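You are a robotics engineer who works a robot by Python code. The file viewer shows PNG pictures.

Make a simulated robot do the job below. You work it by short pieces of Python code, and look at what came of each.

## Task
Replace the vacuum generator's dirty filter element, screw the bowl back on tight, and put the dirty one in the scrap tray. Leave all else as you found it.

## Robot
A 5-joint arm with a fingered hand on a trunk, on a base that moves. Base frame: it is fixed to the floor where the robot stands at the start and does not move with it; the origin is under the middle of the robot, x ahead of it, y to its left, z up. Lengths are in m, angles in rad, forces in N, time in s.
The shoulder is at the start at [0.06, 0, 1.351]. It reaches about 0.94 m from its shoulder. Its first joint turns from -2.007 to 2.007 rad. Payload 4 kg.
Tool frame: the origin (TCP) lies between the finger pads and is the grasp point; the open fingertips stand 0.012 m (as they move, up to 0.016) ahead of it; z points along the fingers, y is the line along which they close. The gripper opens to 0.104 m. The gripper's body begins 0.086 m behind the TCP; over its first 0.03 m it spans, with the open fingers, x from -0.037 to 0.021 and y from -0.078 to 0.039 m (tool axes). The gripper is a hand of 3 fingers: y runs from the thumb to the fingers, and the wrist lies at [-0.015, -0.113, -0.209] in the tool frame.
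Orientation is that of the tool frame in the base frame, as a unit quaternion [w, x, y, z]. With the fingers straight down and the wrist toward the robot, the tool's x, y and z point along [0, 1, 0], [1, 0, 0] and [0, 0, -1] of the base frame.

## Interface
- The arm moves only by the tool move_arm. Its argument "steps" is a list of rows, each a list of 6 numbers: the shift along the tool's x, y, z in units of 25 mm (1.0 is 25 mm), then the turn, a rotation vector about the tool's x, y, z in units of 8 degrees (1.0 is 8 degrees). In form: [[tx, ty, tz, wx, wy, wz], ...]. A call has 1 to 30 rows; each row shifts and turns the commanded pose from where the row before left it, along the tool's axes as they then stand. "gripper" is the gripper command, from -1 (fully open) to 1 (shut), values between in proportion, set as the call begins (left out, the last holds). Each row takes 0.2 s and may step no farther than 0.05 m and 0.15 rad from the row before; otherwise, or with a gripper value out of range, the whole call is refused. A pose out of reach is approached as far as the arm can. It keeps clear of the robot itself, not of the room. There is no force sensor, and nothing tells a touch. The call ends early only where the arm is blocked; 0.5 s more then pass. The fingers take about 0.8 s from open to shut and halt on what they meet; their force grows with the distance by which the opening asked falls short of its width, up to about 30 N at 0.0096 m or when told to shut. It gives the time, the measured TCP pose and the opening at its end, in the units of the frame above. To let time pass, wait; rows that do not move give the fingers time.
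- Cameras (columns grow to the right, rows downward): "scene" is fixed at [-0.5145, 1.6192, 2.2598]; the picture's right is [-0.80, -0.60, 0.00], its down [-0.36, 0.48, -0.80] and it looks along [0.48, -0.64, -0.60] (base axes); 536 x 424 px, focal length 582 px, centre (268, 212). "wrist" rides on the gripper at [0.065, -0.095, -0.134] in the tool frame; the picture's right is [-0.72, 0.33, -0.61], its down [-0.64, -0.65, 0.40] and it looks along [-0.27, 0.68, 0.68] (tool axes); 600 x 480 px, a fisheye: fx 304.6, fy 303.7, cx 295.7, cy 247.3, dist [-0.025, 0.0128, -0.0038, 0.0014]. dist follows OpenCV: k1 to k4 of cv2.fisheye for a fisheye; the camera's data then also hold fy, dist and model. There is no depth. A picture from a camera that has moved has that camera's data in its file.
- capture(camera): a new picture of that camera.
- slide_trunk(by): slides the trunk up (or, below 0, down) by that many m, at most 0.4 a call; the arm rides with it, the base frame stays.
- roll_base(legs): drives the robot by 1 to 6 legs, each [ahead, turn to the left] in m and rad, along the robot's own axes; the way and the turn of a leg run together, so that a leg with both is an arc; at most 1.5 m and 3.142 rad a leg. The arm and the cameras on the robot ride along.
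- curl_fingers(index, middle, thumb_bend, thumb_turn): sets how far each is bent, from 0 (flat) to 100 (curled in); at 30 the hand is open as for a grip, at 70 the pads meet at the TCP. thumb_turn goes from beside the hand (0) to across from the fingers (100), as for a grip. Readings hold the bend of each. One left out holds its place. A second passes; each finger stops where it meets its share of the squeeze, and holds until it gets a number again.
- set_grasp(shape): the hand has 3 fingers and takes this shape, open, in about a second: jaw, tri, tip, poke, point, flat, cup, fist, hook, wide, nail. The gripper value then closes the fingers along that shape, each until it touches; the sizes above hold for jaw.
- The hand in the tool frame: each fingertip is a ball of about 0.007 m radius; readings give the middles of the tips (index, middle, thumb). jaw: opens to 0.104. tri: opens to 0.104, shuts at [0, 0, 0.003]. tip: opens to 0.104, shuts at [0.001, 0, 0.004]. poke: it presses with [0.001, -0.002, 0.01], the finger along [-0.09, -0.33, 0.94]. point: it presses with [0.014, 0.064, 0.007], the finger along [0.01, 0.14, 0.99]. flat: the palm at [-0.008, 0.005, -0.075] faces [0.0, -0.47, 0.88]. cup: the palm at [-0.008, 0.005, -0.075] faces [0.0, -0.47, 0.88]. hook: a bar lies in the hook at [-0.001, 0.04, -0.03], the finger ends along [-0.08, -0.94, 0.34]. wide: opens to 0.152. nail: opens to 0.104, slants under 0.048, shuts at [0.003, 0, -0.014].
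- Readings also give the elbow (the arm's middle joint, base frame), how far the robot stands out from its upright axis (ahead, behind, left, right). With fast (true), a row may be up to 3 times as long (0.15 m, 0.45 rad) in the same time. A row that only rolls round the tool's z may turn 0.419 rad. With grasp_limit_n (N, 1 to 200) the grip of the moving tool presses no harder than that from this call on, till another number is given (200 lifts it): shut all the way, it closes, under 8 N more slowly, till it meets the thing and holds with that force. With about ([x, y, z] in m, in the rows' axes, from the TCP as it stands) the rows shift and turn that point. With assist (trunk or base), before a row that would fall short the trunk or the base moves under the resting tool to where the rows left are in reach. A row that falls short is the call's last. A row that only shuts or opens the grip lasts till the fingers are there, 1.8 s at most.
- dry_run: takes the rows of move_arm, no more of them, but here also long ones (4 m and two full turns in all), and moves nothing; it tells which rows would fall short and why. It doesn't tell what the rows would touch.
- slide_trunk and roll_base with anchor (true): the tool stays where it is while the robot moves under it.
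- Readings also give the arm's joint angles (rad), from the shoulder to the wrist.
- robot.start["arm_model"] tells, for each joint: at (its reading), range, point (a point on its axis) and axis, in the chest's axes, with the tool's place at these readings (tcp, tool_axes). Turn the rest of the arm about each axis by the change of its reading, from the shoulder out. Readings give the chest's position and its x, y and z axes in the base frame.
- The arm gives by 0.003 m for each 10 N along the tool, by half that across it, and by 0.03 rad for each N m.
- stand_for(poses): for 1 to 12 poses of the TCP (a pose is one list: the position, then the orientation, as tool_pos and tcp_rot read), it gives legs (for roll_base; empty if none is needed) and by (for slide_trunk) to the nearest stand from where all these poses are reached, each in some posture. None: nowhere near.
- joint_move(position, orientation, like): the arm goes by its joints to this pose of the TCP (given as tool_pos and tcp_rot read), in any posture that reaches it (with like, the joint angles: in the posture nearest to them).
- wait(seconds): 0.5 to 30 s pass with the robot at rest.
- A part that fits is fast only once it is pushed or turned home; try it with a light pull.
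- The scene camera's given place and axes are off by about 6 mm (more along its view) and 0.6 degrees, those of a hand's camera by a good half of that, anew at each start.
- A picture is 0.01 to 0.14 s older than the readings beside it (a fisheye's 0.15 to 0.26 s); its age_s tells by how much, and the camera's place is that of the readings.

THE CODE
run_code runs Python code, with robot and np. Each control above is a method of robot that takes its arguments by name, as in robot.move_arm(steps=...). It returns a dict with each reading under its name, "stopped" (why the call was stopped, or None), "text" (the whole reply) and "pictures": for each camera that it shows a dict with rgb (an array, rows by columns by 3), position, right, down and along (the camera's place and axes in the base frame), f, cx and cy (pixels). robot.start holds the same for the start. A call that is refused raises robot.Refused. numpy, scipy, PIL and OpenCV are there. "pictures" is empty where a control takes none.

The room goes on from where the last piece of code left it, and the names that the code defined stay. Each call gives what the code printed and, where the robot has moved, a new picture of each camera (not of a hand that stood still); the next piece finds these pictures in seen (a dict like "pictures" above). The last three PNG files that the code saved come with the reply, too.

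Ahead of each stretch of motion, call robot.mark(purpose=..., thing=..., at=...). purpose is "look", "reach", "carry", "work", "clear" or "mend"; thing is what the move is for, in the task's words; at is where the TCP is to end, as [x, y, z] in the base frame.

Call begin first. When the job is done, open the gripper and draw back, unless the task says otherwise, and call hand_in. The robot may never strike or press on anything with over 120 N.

Request:
begin()

```text
The code runs in /workdir/runs/start0.
time: 0.0
tool_pos: [0.4019, -0.1968, 1.0218]
tcp_rot: [0.208, 0.856, 0.454, 0.135]
finger_gap: 0.1035
shape: jaw
bend: [30.0, 30.0, 30.0, 97.0]
fingertips: [[0.0057, 0.0572, 0.0037], [-0.0106, 0.0595, 0.0038], [0.0008, -0.0596, 0.0018]]
joint angles: [0.564, 1.054, 0.0, 2.534, 0.0, -1.592, 0.047]
elbow: [0.3235, -0.1685, 1.4867]
trunk travel left (down, up): [-0.864, 0.126]
robot x, y, heading: [-0.0022, 0.0, -0.0]
stands out: [0.46, 0.286, 0.326, 0.326]
chest position: [-0.0, -0.0002, 1.3512]
chest axes: [[1.0, 0.0, 0.0], [0.0, 1.0, 0.0], [0.0, 0.0, 1.0]]
at 0 s; pictures: scene, wrist
```

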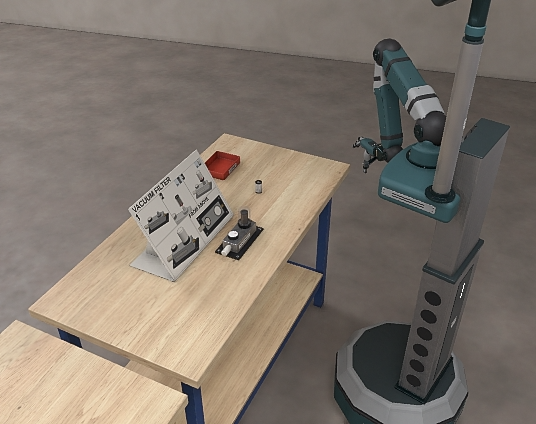

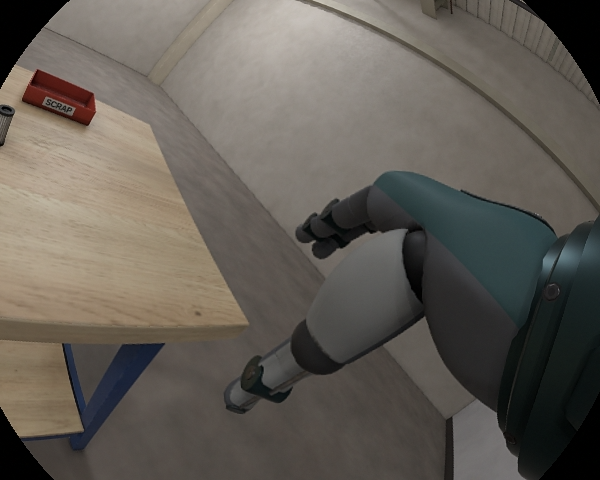

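```python
import json
from PIL import Image
s=robot.start
for k,v in s.items():
    if k=='pictures':
        for c,p in v.items():
            print(c,{a:(b if a!='rgb' else b.shape) for a,b in p.items()})
    else: print(k,v)
im=Image.fromarray(s['pictures']['scene']['rgb'])
im.crop((115,135,285,290)).resize((170*7,155*7),Image.LANCZOS).save('a.png')
im.crop((205,170,285,270)).resize((80*11,100*11),Image.BICUBIC).save('b.png')
```

```text
stopped None
text time: 0.0
tool_pos: [0.4019, -0.1968, 1.0218]
tcp_rot: [0.208, 0.856, 0.454, 0.135]
finger_gap: 0.1035
shape: jaw
bend: [30.0, 30.0, 30.0, 97.0]
fingertips: [[0.0057, 0.0572, 0.0037], [-0.0106, 0.0595, 0.0038], [0.0008, -0.0596, 0.0018]]
joint angles: [0.564, 1.054, 0.0, 2.534, 0.0, -1.592, 0.047]
elbow: [0.3235, -0.1685, 1.4867]
trunk travel left (down, up): [-0.864, 0.126]
robot x, y, heading: [-0.0022, 0.0, -0.0]
stands out: [0.46, 0.286, 0.326, 0.326]
chest position: [-0.0, -0.0002, 1.3512]
chest axes: [[1.0, 0.0, 0.0], [0.0, 1.0, 0.0], [0.0, 0.0, 1.0]]
time 0.0
tool_pos [0.4019, -0.1968, 1.0218]
tcp_rot [0.208, 0.856, 0.454, 0.135]
finger_gap 0.1035
shape jaw
bend [30.0, 30.0, 30.0, 97.0]
fingertips [[0.0057, 0.0572, 0.0037], [-0.0106, 0.0595, 0.0038], [0.0008, -0.0596, 0.0018]]
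joint angles [0.564, 1.054, 0.0, 2.534, 0.0, -1.592, 0.047]
elbow [0.3235, -0.1685, 1.4867]
trunk travel left (down, up) [-0.864, 0.126]
robot x, y, heading [-0.0022, 0.0, -0.0]
stands out [0.46, 0.286, 0.326, 0.326]
chest position [-0.0, -0.0002, 1.3512]
chest axes [[1.0, 0.0, 0.0], [0.0, 1.0, 0.0], [0.0, 0.0, 1.0]]
scene {'position': array([-0.5145,  1.6192,  2.2598]), 'right': array([-0.799 , -0.6013,  0.    ]), 'down': array([-0.3599,  0.4783, -0.8011]), 'along': array([ 0.4817, -0.6401, -0.5986]), 'f': 582.5, 'cx': 268.0, 'cy': 212.0, 'age_s': 0.107, 'rgb': (424, 536, 3)}
wrist {'position': array([ 0.3102, -0.0645,  1.0964]), 'right': array([-0.4185, -0.6202,  0.6634]), 'down': array([-0.6543, -0.3008, -0.6939]), 'along': array([ 0.63  , -0.7245, -0.2799]), 'f': 304.6, 'cx': 295.7, 'cy': 247.3, 'fy': 303.7, 'dist': array([-0.025 ,  0.0128, -0.0038,  0.0014]), 'model': 'fisheye', 'age_s': 0.25, 'rgb': (480, 600, 3)}
arm_model {'at': [0.56444, 1.05488, 0.0, 2.53457, 0.0, -1.59244, 0.04643], 'range': [[-1.95477, 1.95477], [-0.31416, 2.70526], [0.0, 0.0], [0.03491, 2.56563], [0.0, 0.0], [-2.00713, 2.00713], [-3.00197, 3.00197]], 'point': [[0.06, 0.0, -0.0999], [0.06, 0.0, 0.0001], [0.1348, -0.0474, 0.0503], [0.3249, -0.1678, 0.135], [0.3119, -0.1595, 0.0165], [0.2237, -0.1037, -0.2009], [0.2775, -0.1378, -0.2298]], 'axis': [[0.0, 0.0, -1.0], [0.535, 0.8449, 0.0], [0.0, 0.0, 0.0], [0.535, 0.8449, 0.0], [0.0, 0.0, 0.0], [0.535, 0.8449, 0.0], [0.7693, -0.4871, -0.4134]], 'slides': [False, False, False, False, False, False, False], 'tcp': [0.4016, -0.1966, -0.3296], 'tool_axes': [[0.5506, 0.8337, 0.0423], [0.7218, -0.5009, 0.4776], [0.4194, -0.2325, -0.8775]]}
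at 0 s; pictures: a.png, b.png
```

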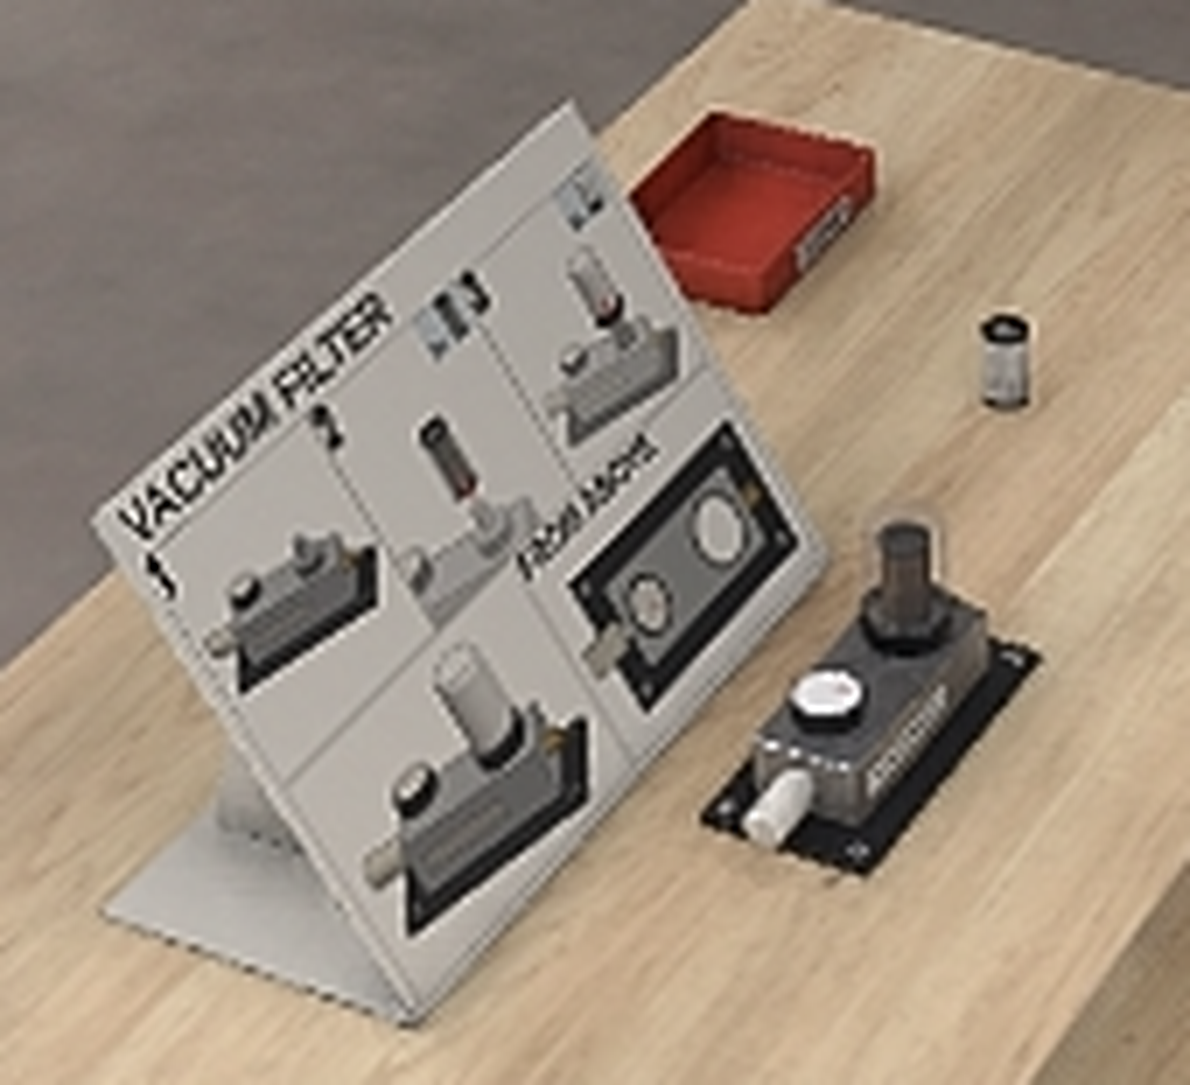

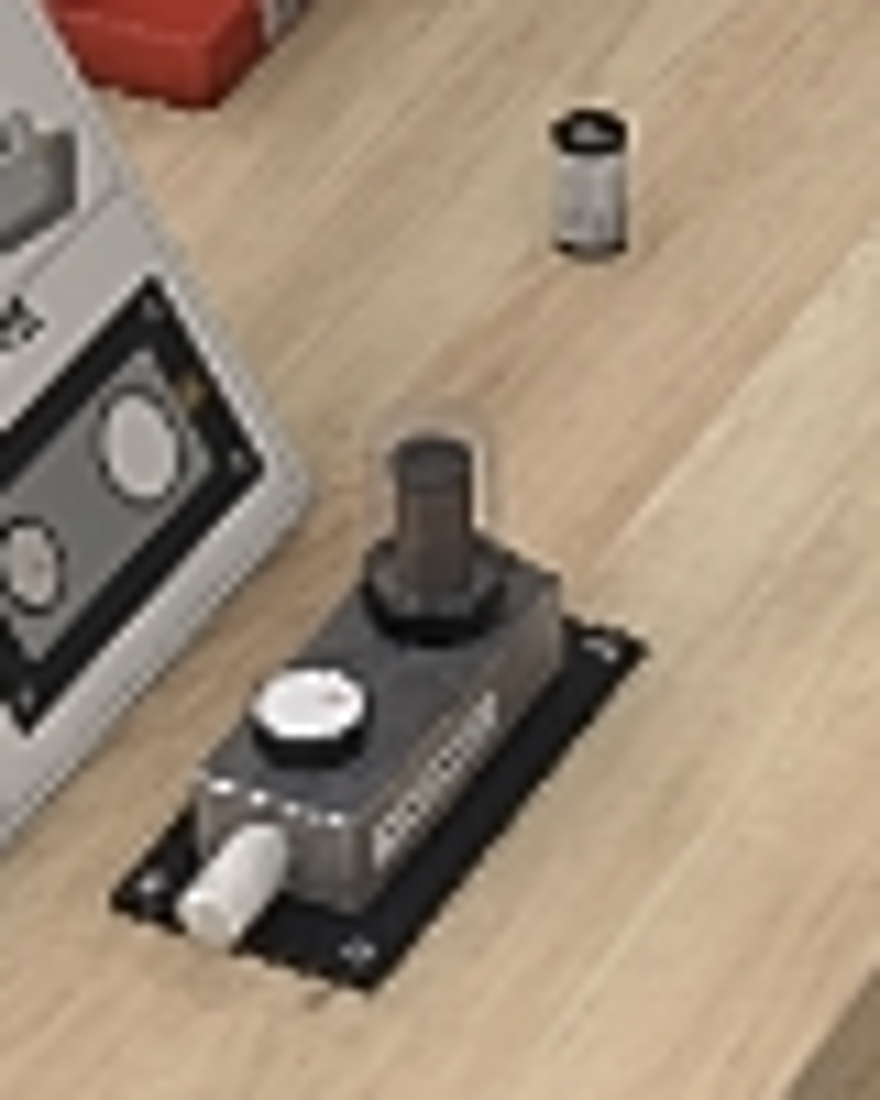

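```python
import cv2
from scipy.spatial.transform import Rotation as Rot
np.set_printoptions(precision=4,suppress=True,linewidth=150)
def camR(p): return np.array([p['right'],p['down'],p['along']]).T
def ray(p,u,v):
    if p.get('model')=='fisheye':
        x=(u-p['cx'])/p['f'];y=(v-p['cy'])/p['fy'];td=np.hypot(x,y);k=p['dist'];t=td
        for _ in range(20): t=td/(1+k[0]*t**2+k[1]*t**4+k[2]*t**6+k[3]*t**8)
        d=np.array([x/td*np.sin(t),y/td*np.sin(t),np.cos(t)])
    else: d=np.array([(u-p['cx'])/p['f'],(v-p['cy'])/p['f'],1])
    d=camR(p)@d
    return np.array(p['position']),d/np.linalg.norm(d)
def proj(p,X):
    X=np.atleast_2d(X);c=(X-p['position'])@camR(p)
    if p.get('model')=='fisheye':
        r=np.hypot(c[:,0],c[:,1]);t=np.arctan2(r,c[:,2]);k=p['dist']
        td=t*(1+k[0]*t**2+k[1]*t**4+k[2]*t**6+k[3]*t**8)
        return np.c_[p['cx']+p['f']*td*c[:,0]/r,p['cy']+p['fy']*td*c[:,1]/r]
    return np.c_[p['cx']+p['f']*c[:,0]/c[:,2],p['cy']+p['f']*c[:,1]/c[:,2]]
def onz(p,u,v,z):
    o,d=ray(p,u,v);return o+d*(z-o[2])/d[2]
def tri(*obs):
    A=np.zeros((3,3));b=np.zeros(3);rs=[ray(*o) for o in obs]
    for o,d in rs:
        M=np.eye(3)-np.outer(d,d);A+=M;b+=M@o
    X=np.linalg.solve(A,b)
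    return X,[round(float(np.linalg.norm(np.cross(X-o,d))),4) for o,d in rs]
def crop(p,box,k,name,grid=0,marks=None,gain=1):
    a=p['rgb']
    if gain!=1: a=(255*(a/255.)**(1/gain)).astype(np.uint8)
    im=Image.fromarray(a).crop(box).resize(((box[2]-box[0])*k,(box[3]-box[1])*k),Image.BICUBIC)
    a=np.array(im)
    if grid:
        for u in range((box[0]//grid+1)*grid,box[2],grid):
            x=int((u-box[0]+.5)*k);cv2.line(a,(x,0),(x,10),(255,255,0),1);cv2.putText(a,str(u),(x-12,24),0,.4,(255,255,0),1)
        for v in range((box[1]//grid+1)*grid,box[3],grid):
            y=int((v-box[1]+.5)*k);cv2.line(a,(0,y),(10,y),(255,255,0),1);cv2.putText(a,str(v),(12,y+4),0,.4,(255,255,0),1)
    if marks is not None:
        for m in marks: 
            if np.all(np.isfinite(m)): cv2.circle(a,(int((m[0]-box[0]+.5)*k),int((m[1]-box[1]+.5)*k)),1,(0,255,0),-1)
    Image.fromarray(a).save(name)
S0=s['pictures']['scene'];W0=s['pictures']['wrist']
print(tri((S0,350,165),(W0,248,323)))
print(tri((S0,225,133),(W0,150,124)))
print(tri((S0,258.5,182),(W0,6,109)))
crop(W0,(0,50,160,170),7,'a.png',10)
crop(S0,(195,125,365,275),7,'b.png',10)
```

```text
(array([ 0.481 , -0.2904,  0.9192]), [0.0043, 0.0043])
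(array([ 1.1426, -0.2349,  0.8752]), [0.0076, 0.0076])
(array([0.7135, 0.0511, 0.92  ]), [0.0048, 0.0048])
at 0 s; pictures: a.png, b.png
```

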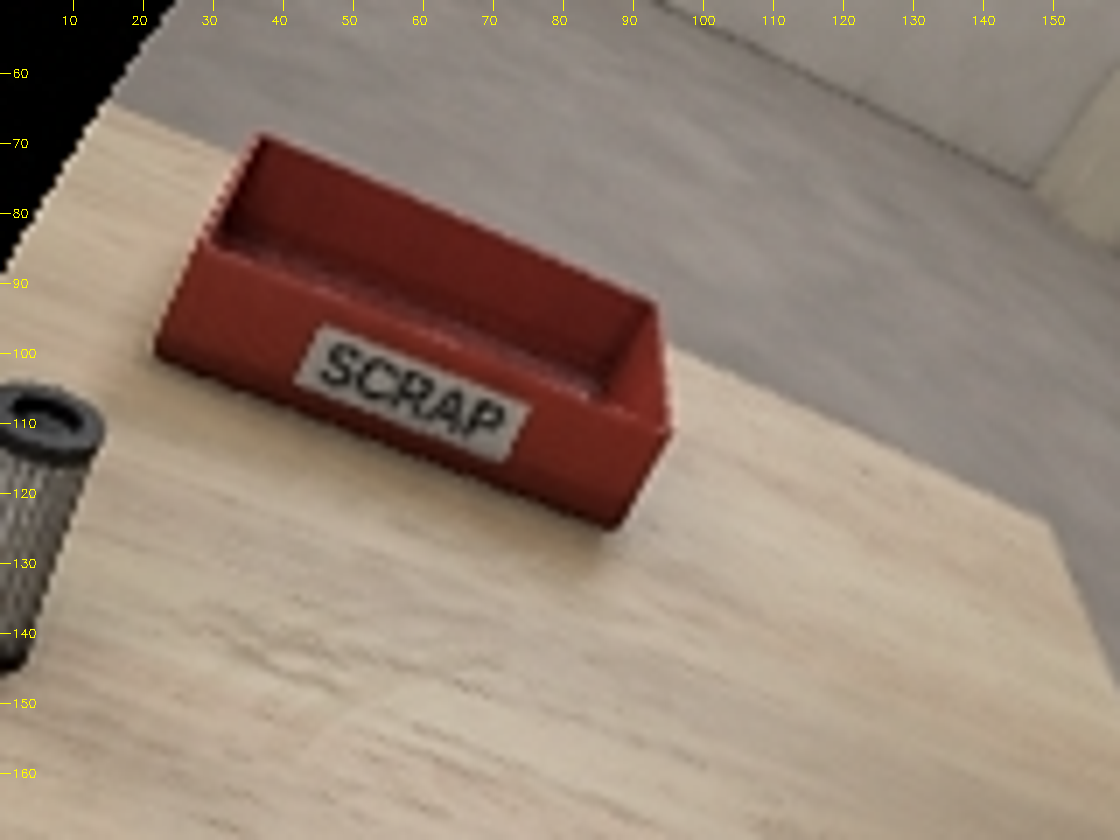

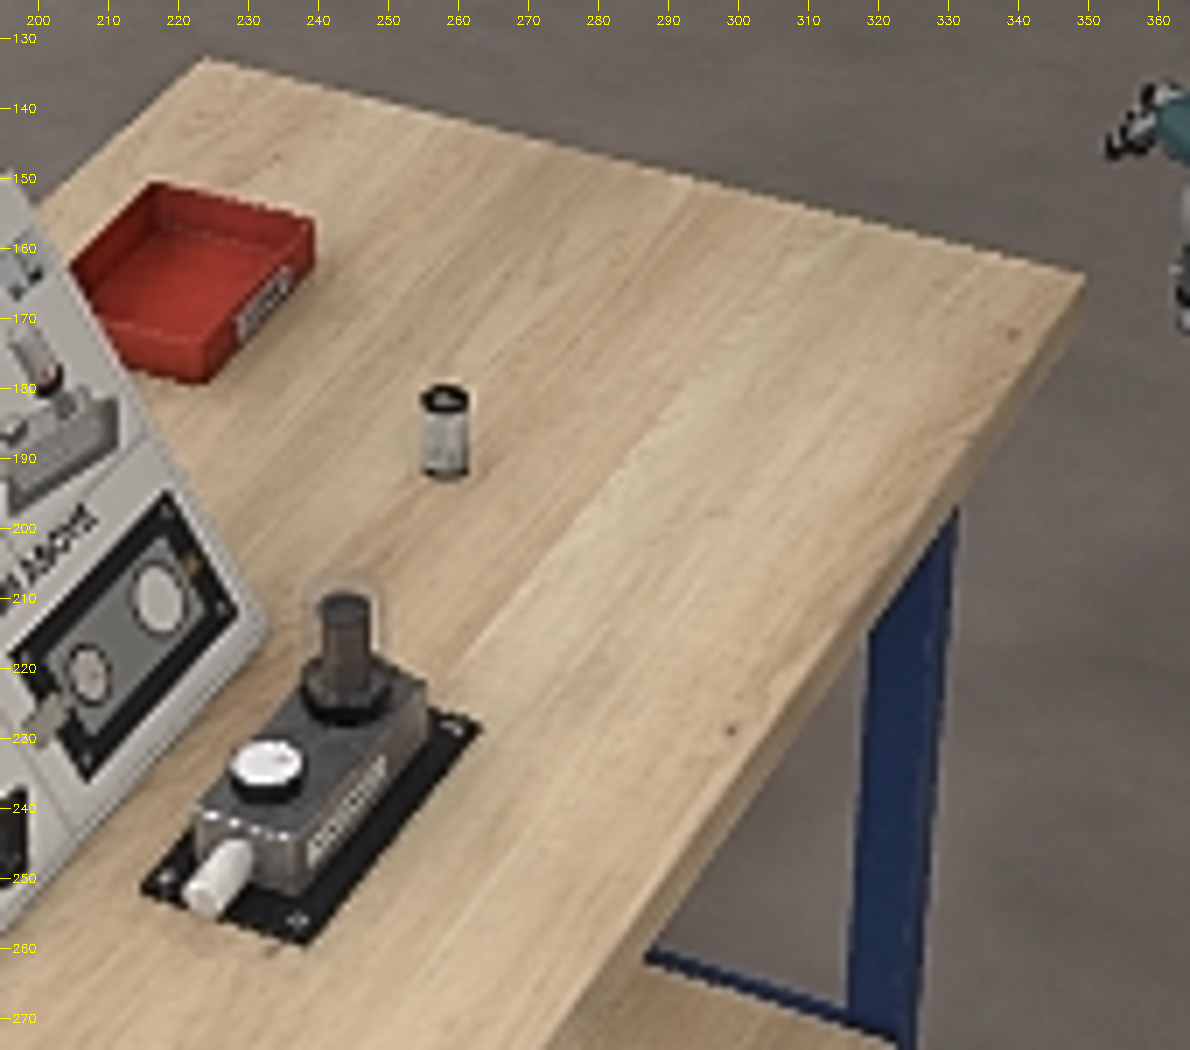

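```python
for n,a,b in [('corner',(349.5,164.2),(248,323)),('knot',(339.3,172.2),(198,314)),('far',(224,132.5),(149.5,124)),('tray fr top',(239.5,155.7),(95.5,111)),('tray fr bot',(239.5,162),(88,125)),('tray fl top',(223,173.5),(29,84)),('tray fl bot',(223.3,179.5),(21.5,100)),('tray br',(217,150.5),(93,92.5)),('tray bl',(204.5,163),(37,68.5)),('el',(258,181.5),(6,109.5))]:
    print(n,tri((S0,*a),(W0,*b)))
for z in (0.87,0.89):
  print(z)
  for n,a in [('corner',(349.5,164.2)),('far',(224,132.5)),('nl',(198,383)),('fl',(28,310)),('plate',(263,228.5)),('plate',(238,259.5)),('plate',(214.5,251.5)),('sign',(233,214)),('sign',(174,281)),('el',(258,191))]:
    print(n,onz(S0,*a,z))
crop(W0,(140,260,300,400),7,'a.png',10)
```

```text
corner (array([ 0.4882, -0.2996,  0.9139]), [0.0061, 0.0061])
knot (array([ 0.5024, -0.2436,  0.8975]), [0.0054, 0.0054])
far (array([ 1.1501, -0.2358,  0.8736]), [0.0089, 0.0089])
tray fr top (array([ 0.9187, -0.0745,  0.9072]), [0.0074, 0.0074])
tray fr bot (array([ 0.9195, -0.0745,  0.8744]), [0.0071, 0.0071])
tray fl top (array([0.8861, 0.075 , 0.905 ]), [0.0061, 0.0061])
tray fl bot (array([0.8855, 0.0754, 0.8736]), [0.0072, 0.0072])
tray br (array([ 1.0272, -0.0473,  0.9075]), [0.0077, 0.0077])
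tray bl (array([0.9755, 0.0909, 0.92  ]), [0.0161, 0.0161])
el (array([0.7159, 0.0508, 0.9197]), [0.0062, 0.0062])
0.87
corner [ 0.5273 -0.3721  0.87  ]
far [ 1.1648 -0.2555  0.87  ]
nl [0.2724 0.9067 0.87  ]
fl [0.9075 1.0282 0.87  ]
plate [0.5556 0.2292 0.87  ]
plate [0.5186 0.4257 0.87  ]
plate [0.6151 0.4433 0.87  ]
sign [0.7069 0.2271 0.87  ]
sign [0.6238 0.6444 0.87  ]
el [0.7257 0.0408 0.87  ]
0.89
corner [ 0.5123 -0.3434  0.89  ]
far [ 1.1406 -0.2285  0.89  ]
nl [0.2611 0.917  0.89  ]
fl [0.887  1.0367 0.89  ]
plate [0.5402 0.2492 0.89  ]
plate [0.5037 0.4429 0.89  ]
plate [0.5988 0.4602 0.89  ]
sign [0.6893 0.2472 0.89  ]
sign [0.6074 0.6584 0.89  ]
el [0.7078 0.0635 0.89  ]
at 0 s; pictures: a.png
```

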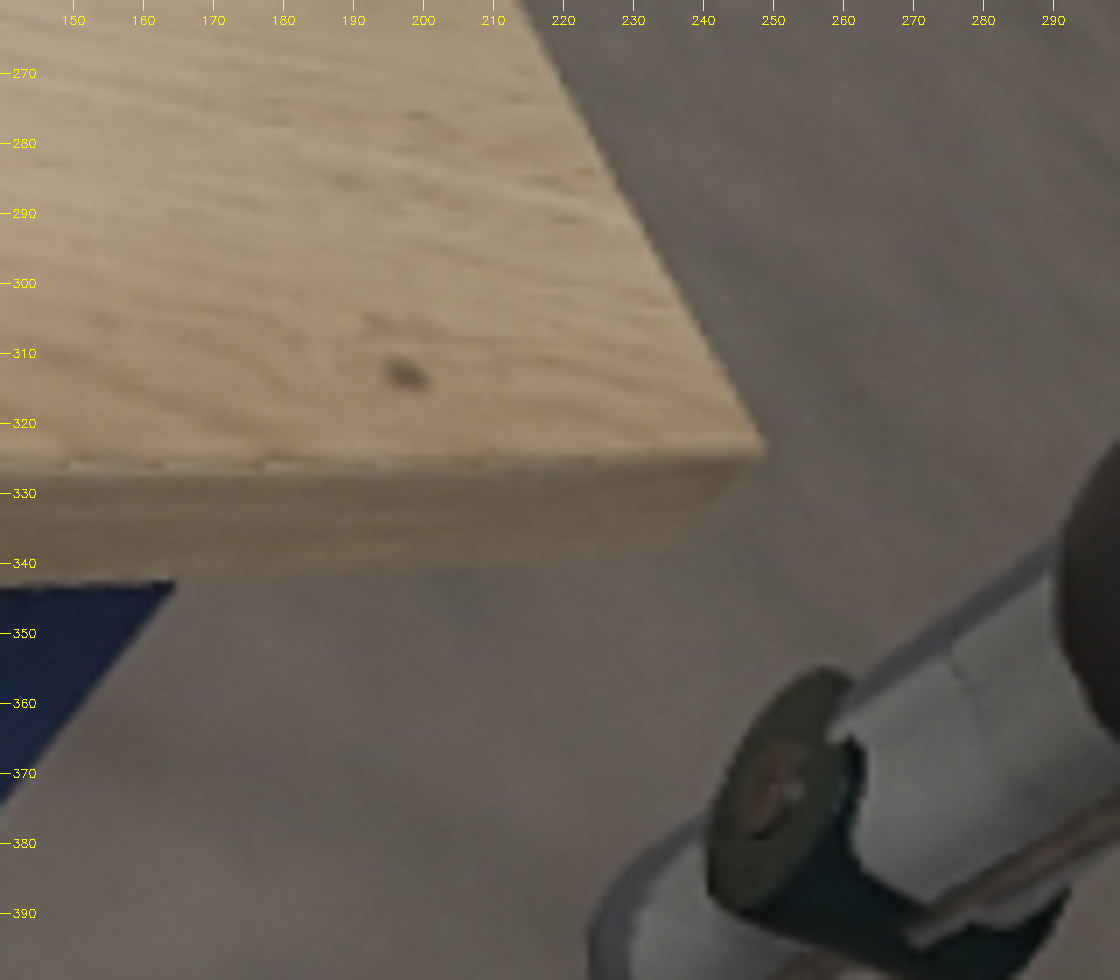

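```python
am=s['arm_model']
AT=np.array(am['at']);PT=np.array(am['point']);AX=np.array(am['axis']);RG=np.array(am['range'])
T0=np.eye(4);T0[:3,:3]=Rot.from_matrix(np.array(am['tool_axes']).T).as_matrix();T0[:3,3]=am['tcp']
IDX=[0,1,3,5,6]
def fk(q):
    T=np.eye(4)
    for i in IDX:
        R=Rot.from_rotvec(AX[i]/np.linalg.norm(AX[i])*(q[i]-AT[i])).as_matrix();E=np.eye(4);E[:3,:3]=R;E[:3,3]=PT[i]-R@PT[i];T=T@E
    return T@T0
print(fk(np.zeros(7)))
RAX=T0[:3,:3].T@AX[6];RAX/=np.linalg.norm(RAX);WR=T0[:3,:3].T@(PT[5]-T0[:3,3]);print(RAX,WR)
def Rq(q): return Rot.from_quat([q[1],q[2],q[3],q[0]]).as_matrix()
def qR(R):
    x=Rot.from_matrix(R).as_quat();return [x[3],x[0],x[1],x[2]]
def Rz(a): return Rot.from_rotvec([0,0,a]).as_matrix()
def Ry(a): return Rot.from_rotvec([0,a,0]).as_matrix()
TILT=np.arctan2(RAX[1],RAX[2]);print(np.degrees(TILT))
RD=np.array([[0,1,0],[1,0,0],[0,0,-1.]]).T
RV=Ry(TILT)@RD   # roll axis straight down, roll 0
print(RV@RAX)
def orient(p,pitch,roll,sh):
    # pitch: roll axis from straight down toward outward; roll: joint-7 angle
    Rl=Ry(-pitch)@Rz(-roll)@RV;w=Rl@WR;d=np.array(p[:2])-sh[:2]
    az=np.arctan2(d[1],d[0])+np.arcsin(w[1]/np.linalg.norm(d))
    return Rz(az)@Rl,az
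L1=np.linalg.norm(PT[3]-PT[1]);L2=np.linalg.norm(PT[5]-PT[3]);print(L1,L2)
def reach(p,pitch,roll,sh):
    R,az=orient(p,pitch,roll,sh);return np.linalg.norm(p+R@WR-sh)
sh0=np.array([0.06,0,1.3512])
R_=Rq(s['tcp_rot']);print(R_,orient(s['tool_pos'],np.arccos(0.4134),0.046,sh0))
for n,a in [('tray',(239.5,155.7)),('tray',(223,173.5)),('tray',(217,150.5)),('tray',(204.5,163))]: print(n,onz(S0,*a,0.907))
print('bowl',onz(S0,244,210,0.985),onz(S0,244,223.5,0.92),'gauge',onz(S0,232.5,233.5,0.935))
for bx,dz in [(0,0),(0,-.2),(.09,0),(.09,-.1),(.09,-.15)]:
    sh=sh0+[bx,0,dz]
    print(bx,dz,[round(reach(np.array([0.95,0.01,0.915]),TILT+np.radians(t),0,sh),3) for t in (0,10,20,30)],round(reach(np.array([.59,.28,.96]),0,0,sh),3))
```

```text
[[ 0.     -0.7987  0.6018  0.0951]
 [ 1.      0.     -0.      0.015 ]
 [-0.      0.6018  0.7987  0.9294]
 [ 0.      0.      0.      1.    ]]
[-0.      0.6018  0.7986] [-0.0151 -0.1135 -0.2091]
36.99879403749218
[-0. -0. -1.]
0.3413603081789094 0.356621732371991
[[ 0.5515  0.7208  0.4198]
 [ 0.8331 -0.5014 -0.2334]
 [ 0.0422  0.4785 -0.8771]] (array([[ 0.5505,  0.7219,  0.4192],
       [ 0.8338, -0.5007, -0.2327],
       [ 0.0419,  0.4777, -0.8775]]), np.float64(-0.5645431525227893))
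tray [ 0.9276 -0.0859  0.907 ]
tray [0.8918 0.069  0.907 ]
tray [ 1.0374 -0.0598  0.907 ]
tray [1.0111 0.0536 0.907 ]
bowl [0.5892 0.2992 0.985 ] [0.5922 0.298  0.92  ] gauge [0.5761 0.3838 0.935 ]
0 0 [np.float64(0.809), np.float64(0.783), np.float64(0.764), np.float64(0.755)] 0.653
0 -0.2 [np.float64(0.777), np.float64(0.744), np.float64(0.716), np.float64(0.696)] 0.636
0.09 0 [np.float64(0.723), np.float64(0.698), np.float64(0.681), np.float64(0.674)] 0.578
0.09 -0.1 [np.float64(0.698), np.float64(0.669), np.float64(0.647), np.float64(0.634)] 0.559
0.09 -0.15 [np.float64(0.691), np.float64(0.659), np.float64(0.635), np.float64(0.619)] 0.557
at 0 s; pictures: none, as the robot has not moved
```

```python
crop(S0,(160,240,480,424),4,'a.png',20)
print(onz(S0,321,306,0),onz(S0,314,304,0))
n=np.array([.9807,.1954])
th=np.linspace(0,2*np.pi,60)
mk=np.vstack([proj(S0,np.c_[.286*np.cos(th),.326*np.sin(th),th*0+z]) for z in (0.2,)])
crop(S0,(160,240,480,424),4,'a.png',20,mk)
print(onz(S0,321,306,0)[:2]@n, onz(S0,349.5,164.2,.875)[:2]@n)
```

```text
[ 0.575  -0.2983  0.    ] [ 0.6129 -0.2882  0.    ]
0.5056053857178993 0.44215704639924913
at 0 s; pictures: a.png
```

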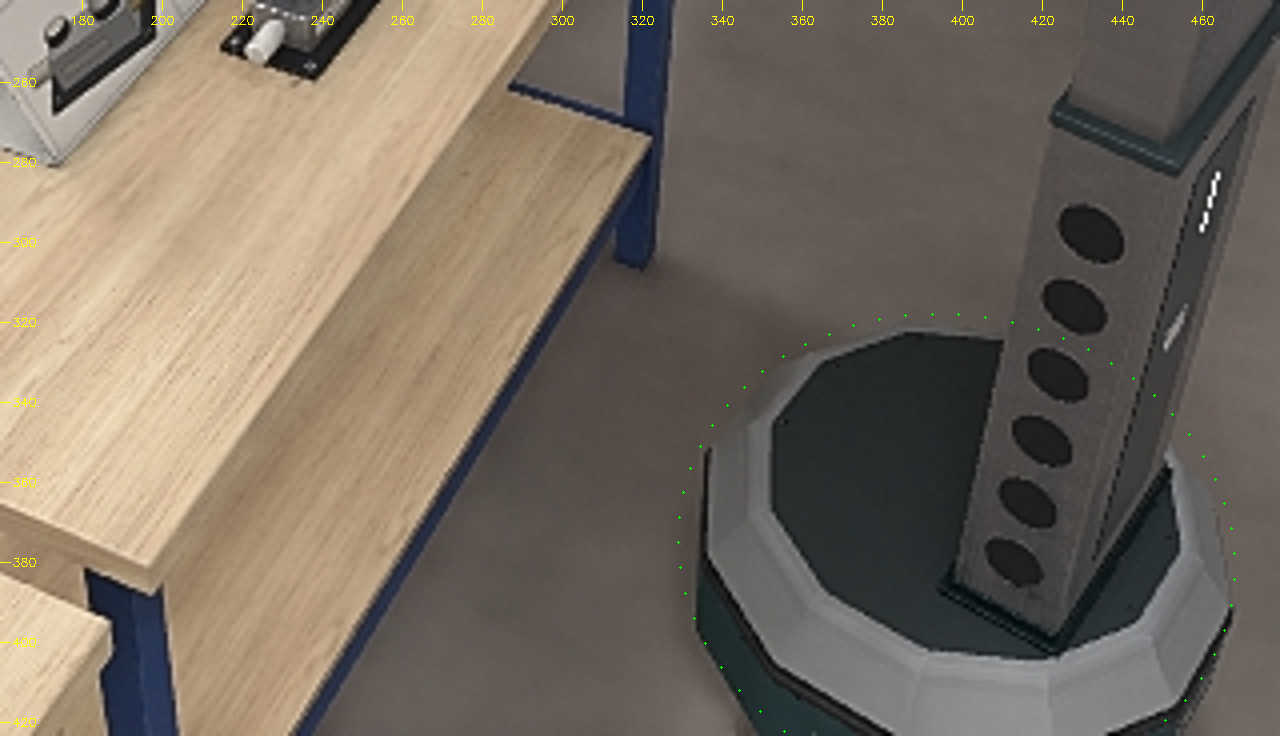

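```python
LOG=[];PICS=[]
st={'r':s}
def shoulder(r=None):
    r=r or st['r'];return np.array(r['chest position'])+np.array(r['chest axes']).T@[0.06,0,0]
def meas(r=None):
    r=r or st['r'];return np.array(r['tool_pos']),Rq(r['tcp_rot'])
def pr_of(R,p,sh):
    w=p+R@WR;az=np.arctan2(w[1]-sh[1],w[0]-sh[0]);Rl=Rz(-az)@R;a=Rl@RAX
    pitch=np.arctan2(a[0],-a[2]);M=Ry(pitch)@Rl@RV.T
    return pitch,-np.arctan2(M[1,0],M[0,0])
def sync():
    p,R=meas();st['p'],st['R']=p,R
def show(r):
    print('t',r['time'],'pos',r['tool_pos'],'gap',r['finger_gap'],'bend',r['bend'],'q',r['joint angles'],'stopped',r['stopped'])
def note(r,name=None):
    st['r']=r;LOG.append(r)
    if r.get('pictures'):
        d=dict(r['pictures']);d['r']=r;d['name']=name;PICS.append(d)
def rows_for(poses,p0=None,R0=None):
    p=st['p'] if p0 is None else p0;R=st['R'] if R0 is None else R0;rows=[]
    for p1,R1 in poses:
        t=R.T@(p1-p);w=Rot.from_matrix(R.T@R1).as_rotvec()
        assert np.linalg.norm(t)<=0.05 and np.linalg.norm(w)<=0.15,(t,w)
        rows.append([*(t/0.025),*(w/np.radians(8))]);p,R=p1,R1
    return [[float(x) for x in r] for r in rows]
def run(poses,gripper=None,name=None,**kw):
    for i in range(0,len(poses),30):
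        ch=poses[i:i+30];a=dict(steps=rows_for(ch),**kw)
        if gripper is not None and i==0:a['gripper']=gripper
        r=robot.move_arm(**a);note(r,name);st['p'],st['R']=ch[-1]
        p,R=meas();show(r)
        print('  err mm',(p-st['p'])*1000,'deg',np.degrees(Rot.from_matrix(R@st['R'].T).as_rotvec()))
        if r['stopped']: print(r['text']);return r
    return r
def path(way,dl=0.035,da=0.13,start=None):
    # way: list of (p,pitch,roll); feasible poses along the polyline
    sh=shoulder()
    if start is None:
        pi,ro=pr_of(st['R'],st['p'],sh);start=(st['p'],pi,ro)
    a=np.r_[start[0],start[1],start[2]];out=[]
    for w in way:
        b=np.r_[w[0],w[1],w[2]];n=1
        while True:
            ps=[(x[:3],orient(x[:3],x[3],x[4],sh)[0]) for x in np.linspace(a,b,n+1)]
            if all(np.linalg.norm(u[0]-v[0])<=dl and Rot.from_matrix(u[1].T@v[1]).magnitude()<=da for u,v in zip(ps,ps[1:])):break
            n+=1
        out+=ps[1:];a=b
    return out
def dry(poses):
    print(robot.dry_run(steps=rows_for(poses[:30]))['text'])
robot.mark(purpose='reach',thing='bowl of the vacuum generator',at=[0.52,0.22,1.09])
r=robot.roll_base(legs=[[0.12,0.0]]);note(r,'base');print(r['text']);sync()
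P=path([(np.array([0.50,0.22,1.09]),np.radians(42),0.0)],dl=0.04)
print(len(P));dry(P)
```

```text
time: 1.5
tool_pos: [0.5222, -0.1964, 1.021]
tcp_rot: [0.208, 0.856, 0.455, 0.134]
finger_gap: 0.1035
shape: jaw
bend: [30.0, 30.0, 30.0, 97.0]
fingertips: [[0.0057, 0.0572, 0.0037], [-0.0106, 0.0595, 0.0038], [0.0008, -0.0596, 0.0018]]
joint angles: [0.564, 1.054, 0.0, 2.534, 0.0, -1.592, 0.047]
elbow: [0.4428, -0.1673, 1.4881]
trunk travel left (down, up): [-0.864, 0.126]
robot x, y, heading: [0.1172, 0.0019, 0.001]
stands out: [0.462, 0.286, 0.326, 0.326]
chest position: [0.1203, 0.0, 1.3508]
chest axes: [[1.0, 0.0, -0.0012], [0.0, 1.0, 0.0], [0.0012, 0.0, 1.0]]
11
would fall short: row 1, 2, 3, 4, 5, 6, 7, 11 (row 1: joint 3 at its end (1 is at the shoulder); short by 0.02 m and 0.052 rad; the last pose is in reach with the trunk moved by 0.05 m; with assist the robot looks for a place from which the rows are in reach)
fingertips at the last pose, as now bent (base frame): [[0.545, 0.256, 1.094], [0.555, 0.242, 1.093], [0.45, 0.189, 1.084]]
at 2 s; pictures: scene, wrist
```

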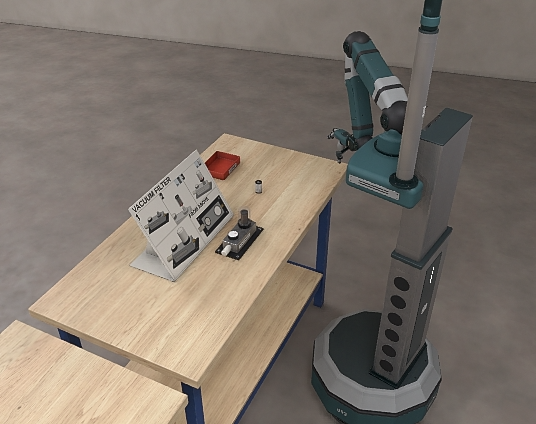

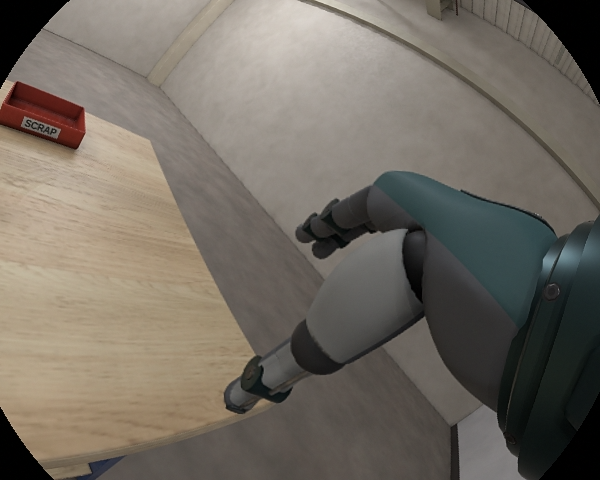

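```python
def polar_path(way,dl=0.04,da=0.13):
    sh=shoulder();pi,ro=pr_of(st['R'],st['p'],sh)
    def enc(p,pi,ro):
        d=p-sh;return np.array([np.hypot(d[0],d[1]),np.arctan2(d[1],d[0]),p[2],pi,ro])
    def dec(x):
        p=np.array([sh[0]+x[0]*np.cos(x[1]),sh[1]+x[0]*np.sin(x[1]),x[2]]);return p,orient(p,x[3],x[4],sh)[0]
    a=enc(st['p'],pi,ro);out=[]
    for w in way:
        b=enc(*w);n=1
        while True:
            ps=[dec(x) for x in np.linspace(a,b,n+1)]
            if all(np.linalg.norm(u[0]-v[0])<=dl and Rot.from_matrix(u[1].T@v[1]).magnitude()<=da for u,v in zip(ps,ps[1:])):break
            n+=1
        out+=ps[1:];a=b
    return out
def wd(P): return np.round([np.linalg.norm(p+R@WR-shoulder()) for p,R in P],3)
P=polar_path([(np.array([0.53,0.22,1.06]),np.radians(40),0.0)],dl=0.045)
print(len(P),wd(P));dry(P)
p,R=P[-1];print('cam',p+R@[0.065,-0.095,-0.134],R@[-0.27,0.68,0.68])
```

```text
10 [0.276 0.274 0.273 0.274 0.275 0.278 0.283 0.288 0.294 0.302]
every row is in reach
fingertips at the last pose, as now bent (base frame): [[0.576, 0.254, 1.062], [0.586, 0.24, 1.061], [0.478, 0.19, 1.056]]
cam [0.4093 0.2252 1.1888] [ 0.7537  0.1246 -0.6435]
at 2 s; pictures: scene, wrist
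```

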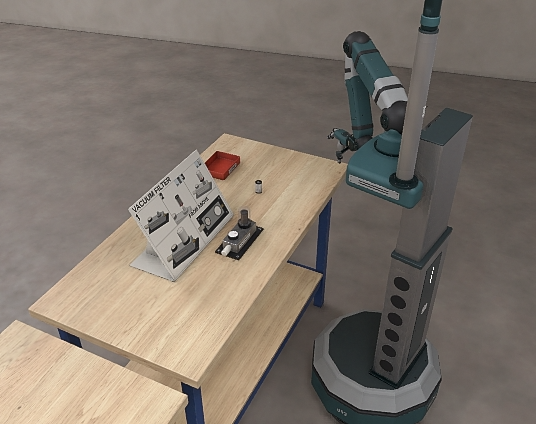

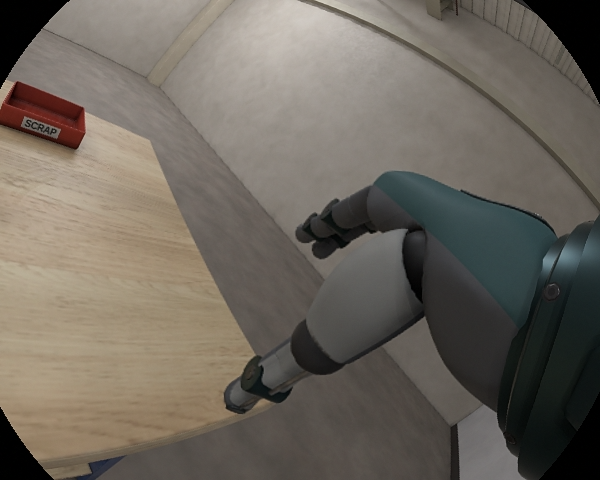

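```python
robot.mark(purpose='reach',thing='bowl of the vacuum generator',at=[0.53,0.22,1.06])
def cap(name):
    r=robot.capture(camera='wrist');w=r['pictures']['wrist'];w['tcp']=meas(r) if 'tool_pos' in r else meas();V[name]=w;return w
V={}
run(P[:5],name='mid');cap('mid')
run(P[5:],name='look');w=cap('look')
Image.fromarray(V['mid']['rgb']).resize((1200,960),Image.BICUBIC).save('a.png')
Image.fromarray(w['rgb']).resize((1200,960),Image.BICUBIC).save('b.png')
```

```text
t 3.0 pos [0.5815, 0.0068, 1.0402] gap 0.1037 bend [30.0, 30.0, 30.0, 97.0] q [0.023, 0.78, 0.0, 2.548, 0.0, -1.11, 0.021] stopped None
  err mm [-2.4395 -1.3019 -0.3   ] deg [-0.0298 -0.2213 -0.0997]
t 5.1 pos [0.5286, 0.2203, 1.06] gap 0.1037 bend [30.0, 30.0, 30.0, 97.0] q [-0.527, 0.585, 0.0, 2.464, 0.0, -0.606, 0.003] stopped None
  err mm [-1.4  0.3  0. ] deg [-0.0053  0.1482 -0.0852]
at 5 s; pictures: scene, wrist, a.png, b.png
```

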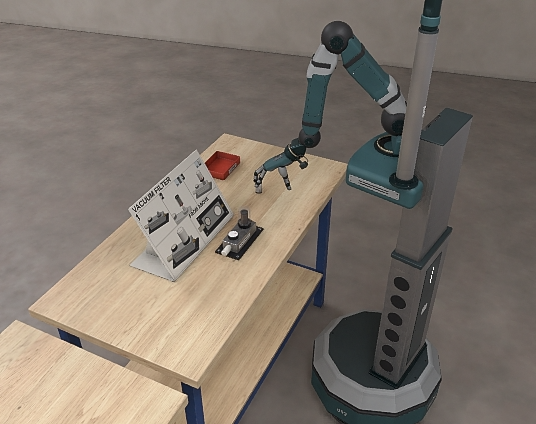

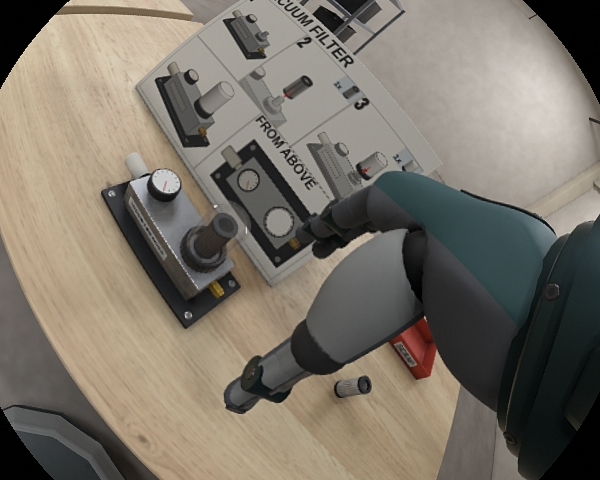

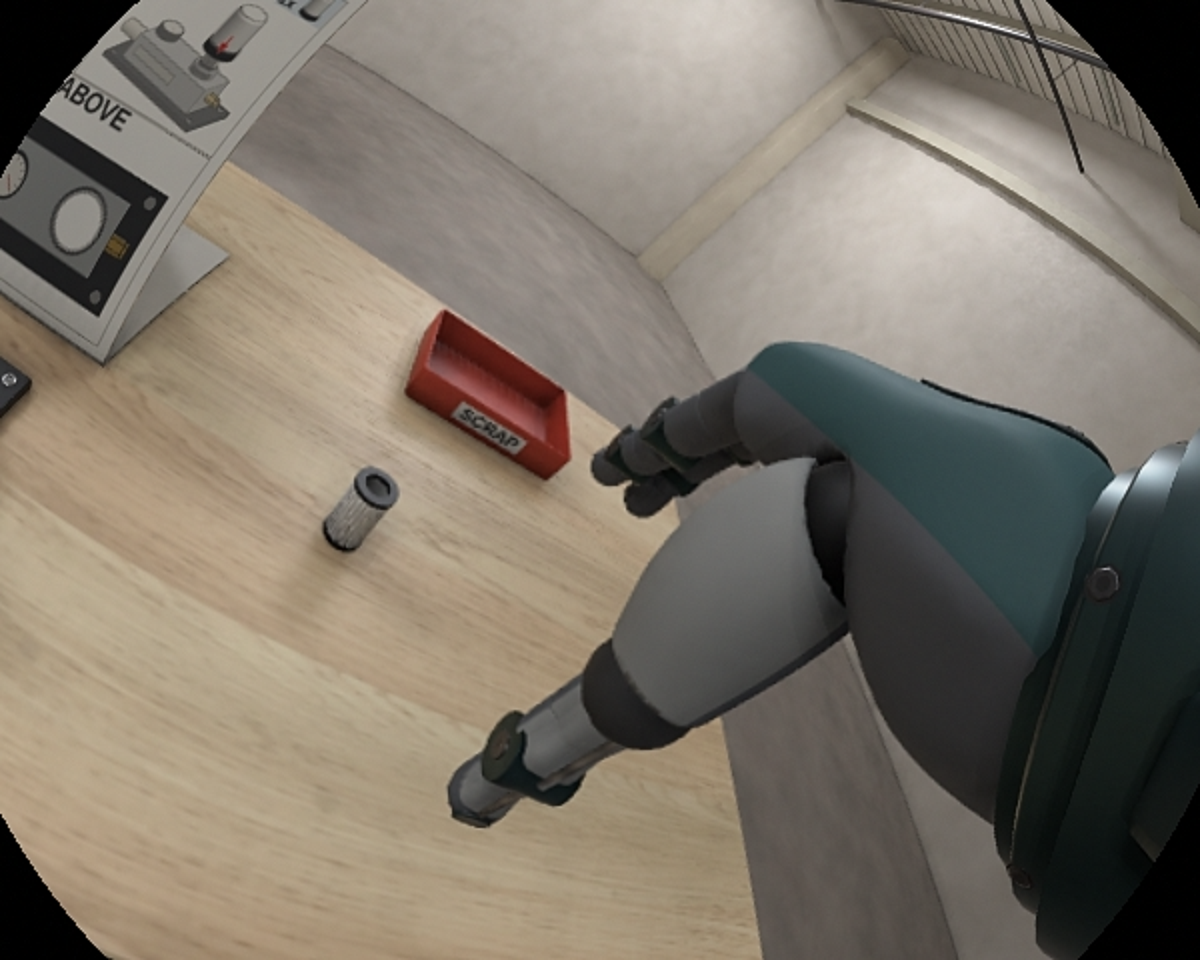

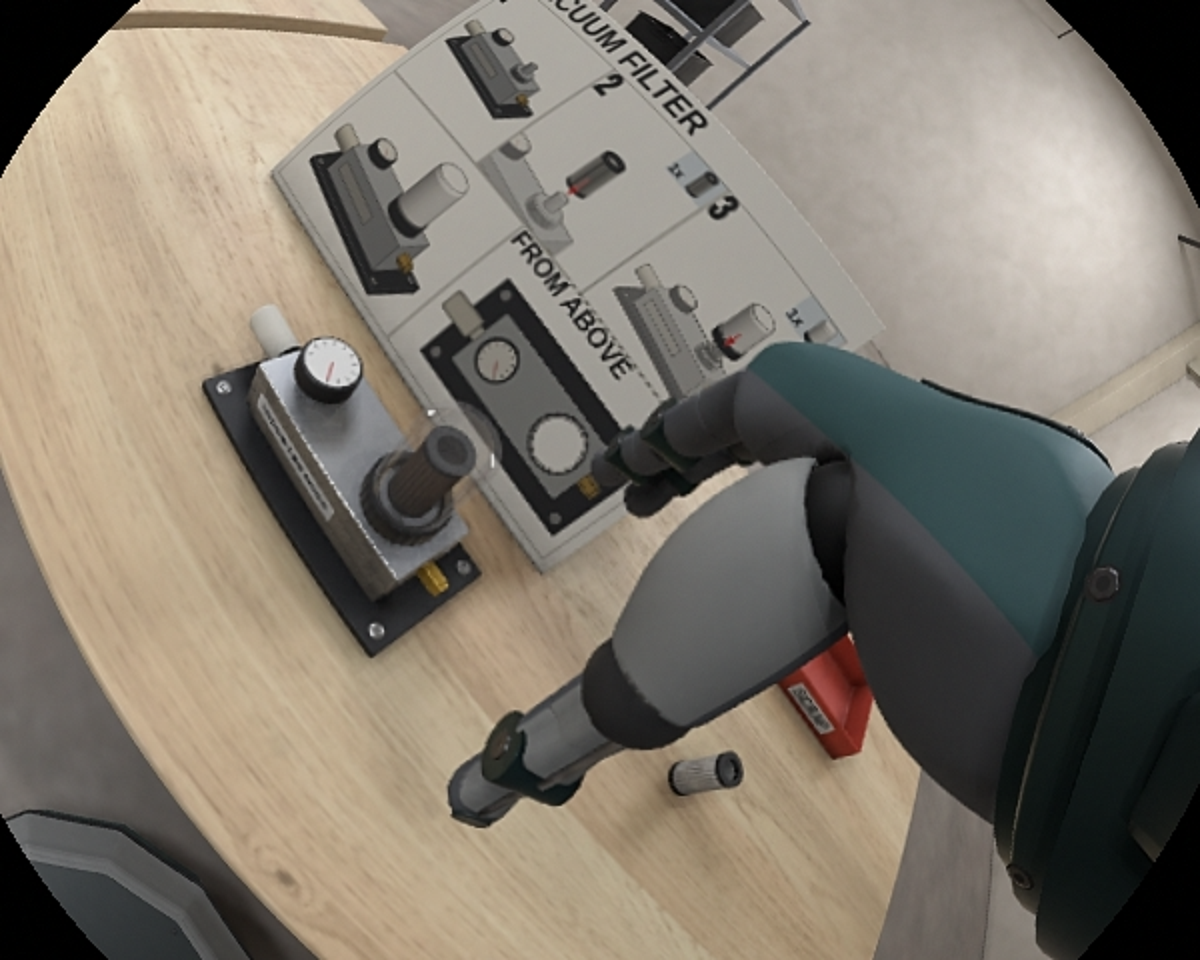

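```python
def cap(name,n=4,cam='wrist'):
    ims=[]
    for i in range(n):
        r=robot.capture(camera=cam);w=r['pictures'][cam];ims.append(w['rgb'].astype(float))
    w=dict(w);w['rgb']=np.clip(np.mean(ims,0)+.5,0,255).astype(np.uint8);w['tcp']=meas(r) if 'tool_pos' in r else meas();V[name]=w;return w
def view(p,X,half,name=None,N=900,marks=None,gain=1,up=(0,0,1)):
    o=np.array(p['position']);z=np.array(X)-o;D=np.linalg.norm(z);z/=D;x=np.cross(z,up);x/=np.linalg.norm(x);y=np.cross(z,x)
    f=N/2/(half/D);g=(np.arange(N)-N/2)/f;U,Vv=np.meshgrid(g,g)
    pts=o+(U[...,None]*x+Vv[...,None]*y+z).reshape(-1,3)
    m=proj(p,pts).reshape(N,N,2).astype(np.float32)
    a=cv2.remap(p['rgb'],m[...,0],m[...,1],cv2.INTER_CUBIC)
    if gain!=1: a=(255*(a/255.)**(1/gain)).astype(np.uint8)
    vp=dict(position=o,right=x,down=y,along=z,f=f,cx=N/2,cy=N/2,rgb=a,src=p)
    b=a.copy()
    if marks is not None:
        for u in proj(vp,marks): cv2.circle(b,(int(round(u[0])),int(round(u[1]))),1,(0,255,0),-1)
    vp['shown']=b
    if name: Image.fromarray(b).save(name)
    return vp
w=cap('look',6)
v1=view(w,[.59,.30,.95],.075,'a.png',gain=1.4)
v2=view(w,[.73,.44,1.0],.2,'b.png',N=1200)
v3=view(V['mid'],[.72,.045,.90],.05,'c.png',N=700,gain=1.3)
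```

```text
at 5 s; pictures: a.png, b.png, c.png
```

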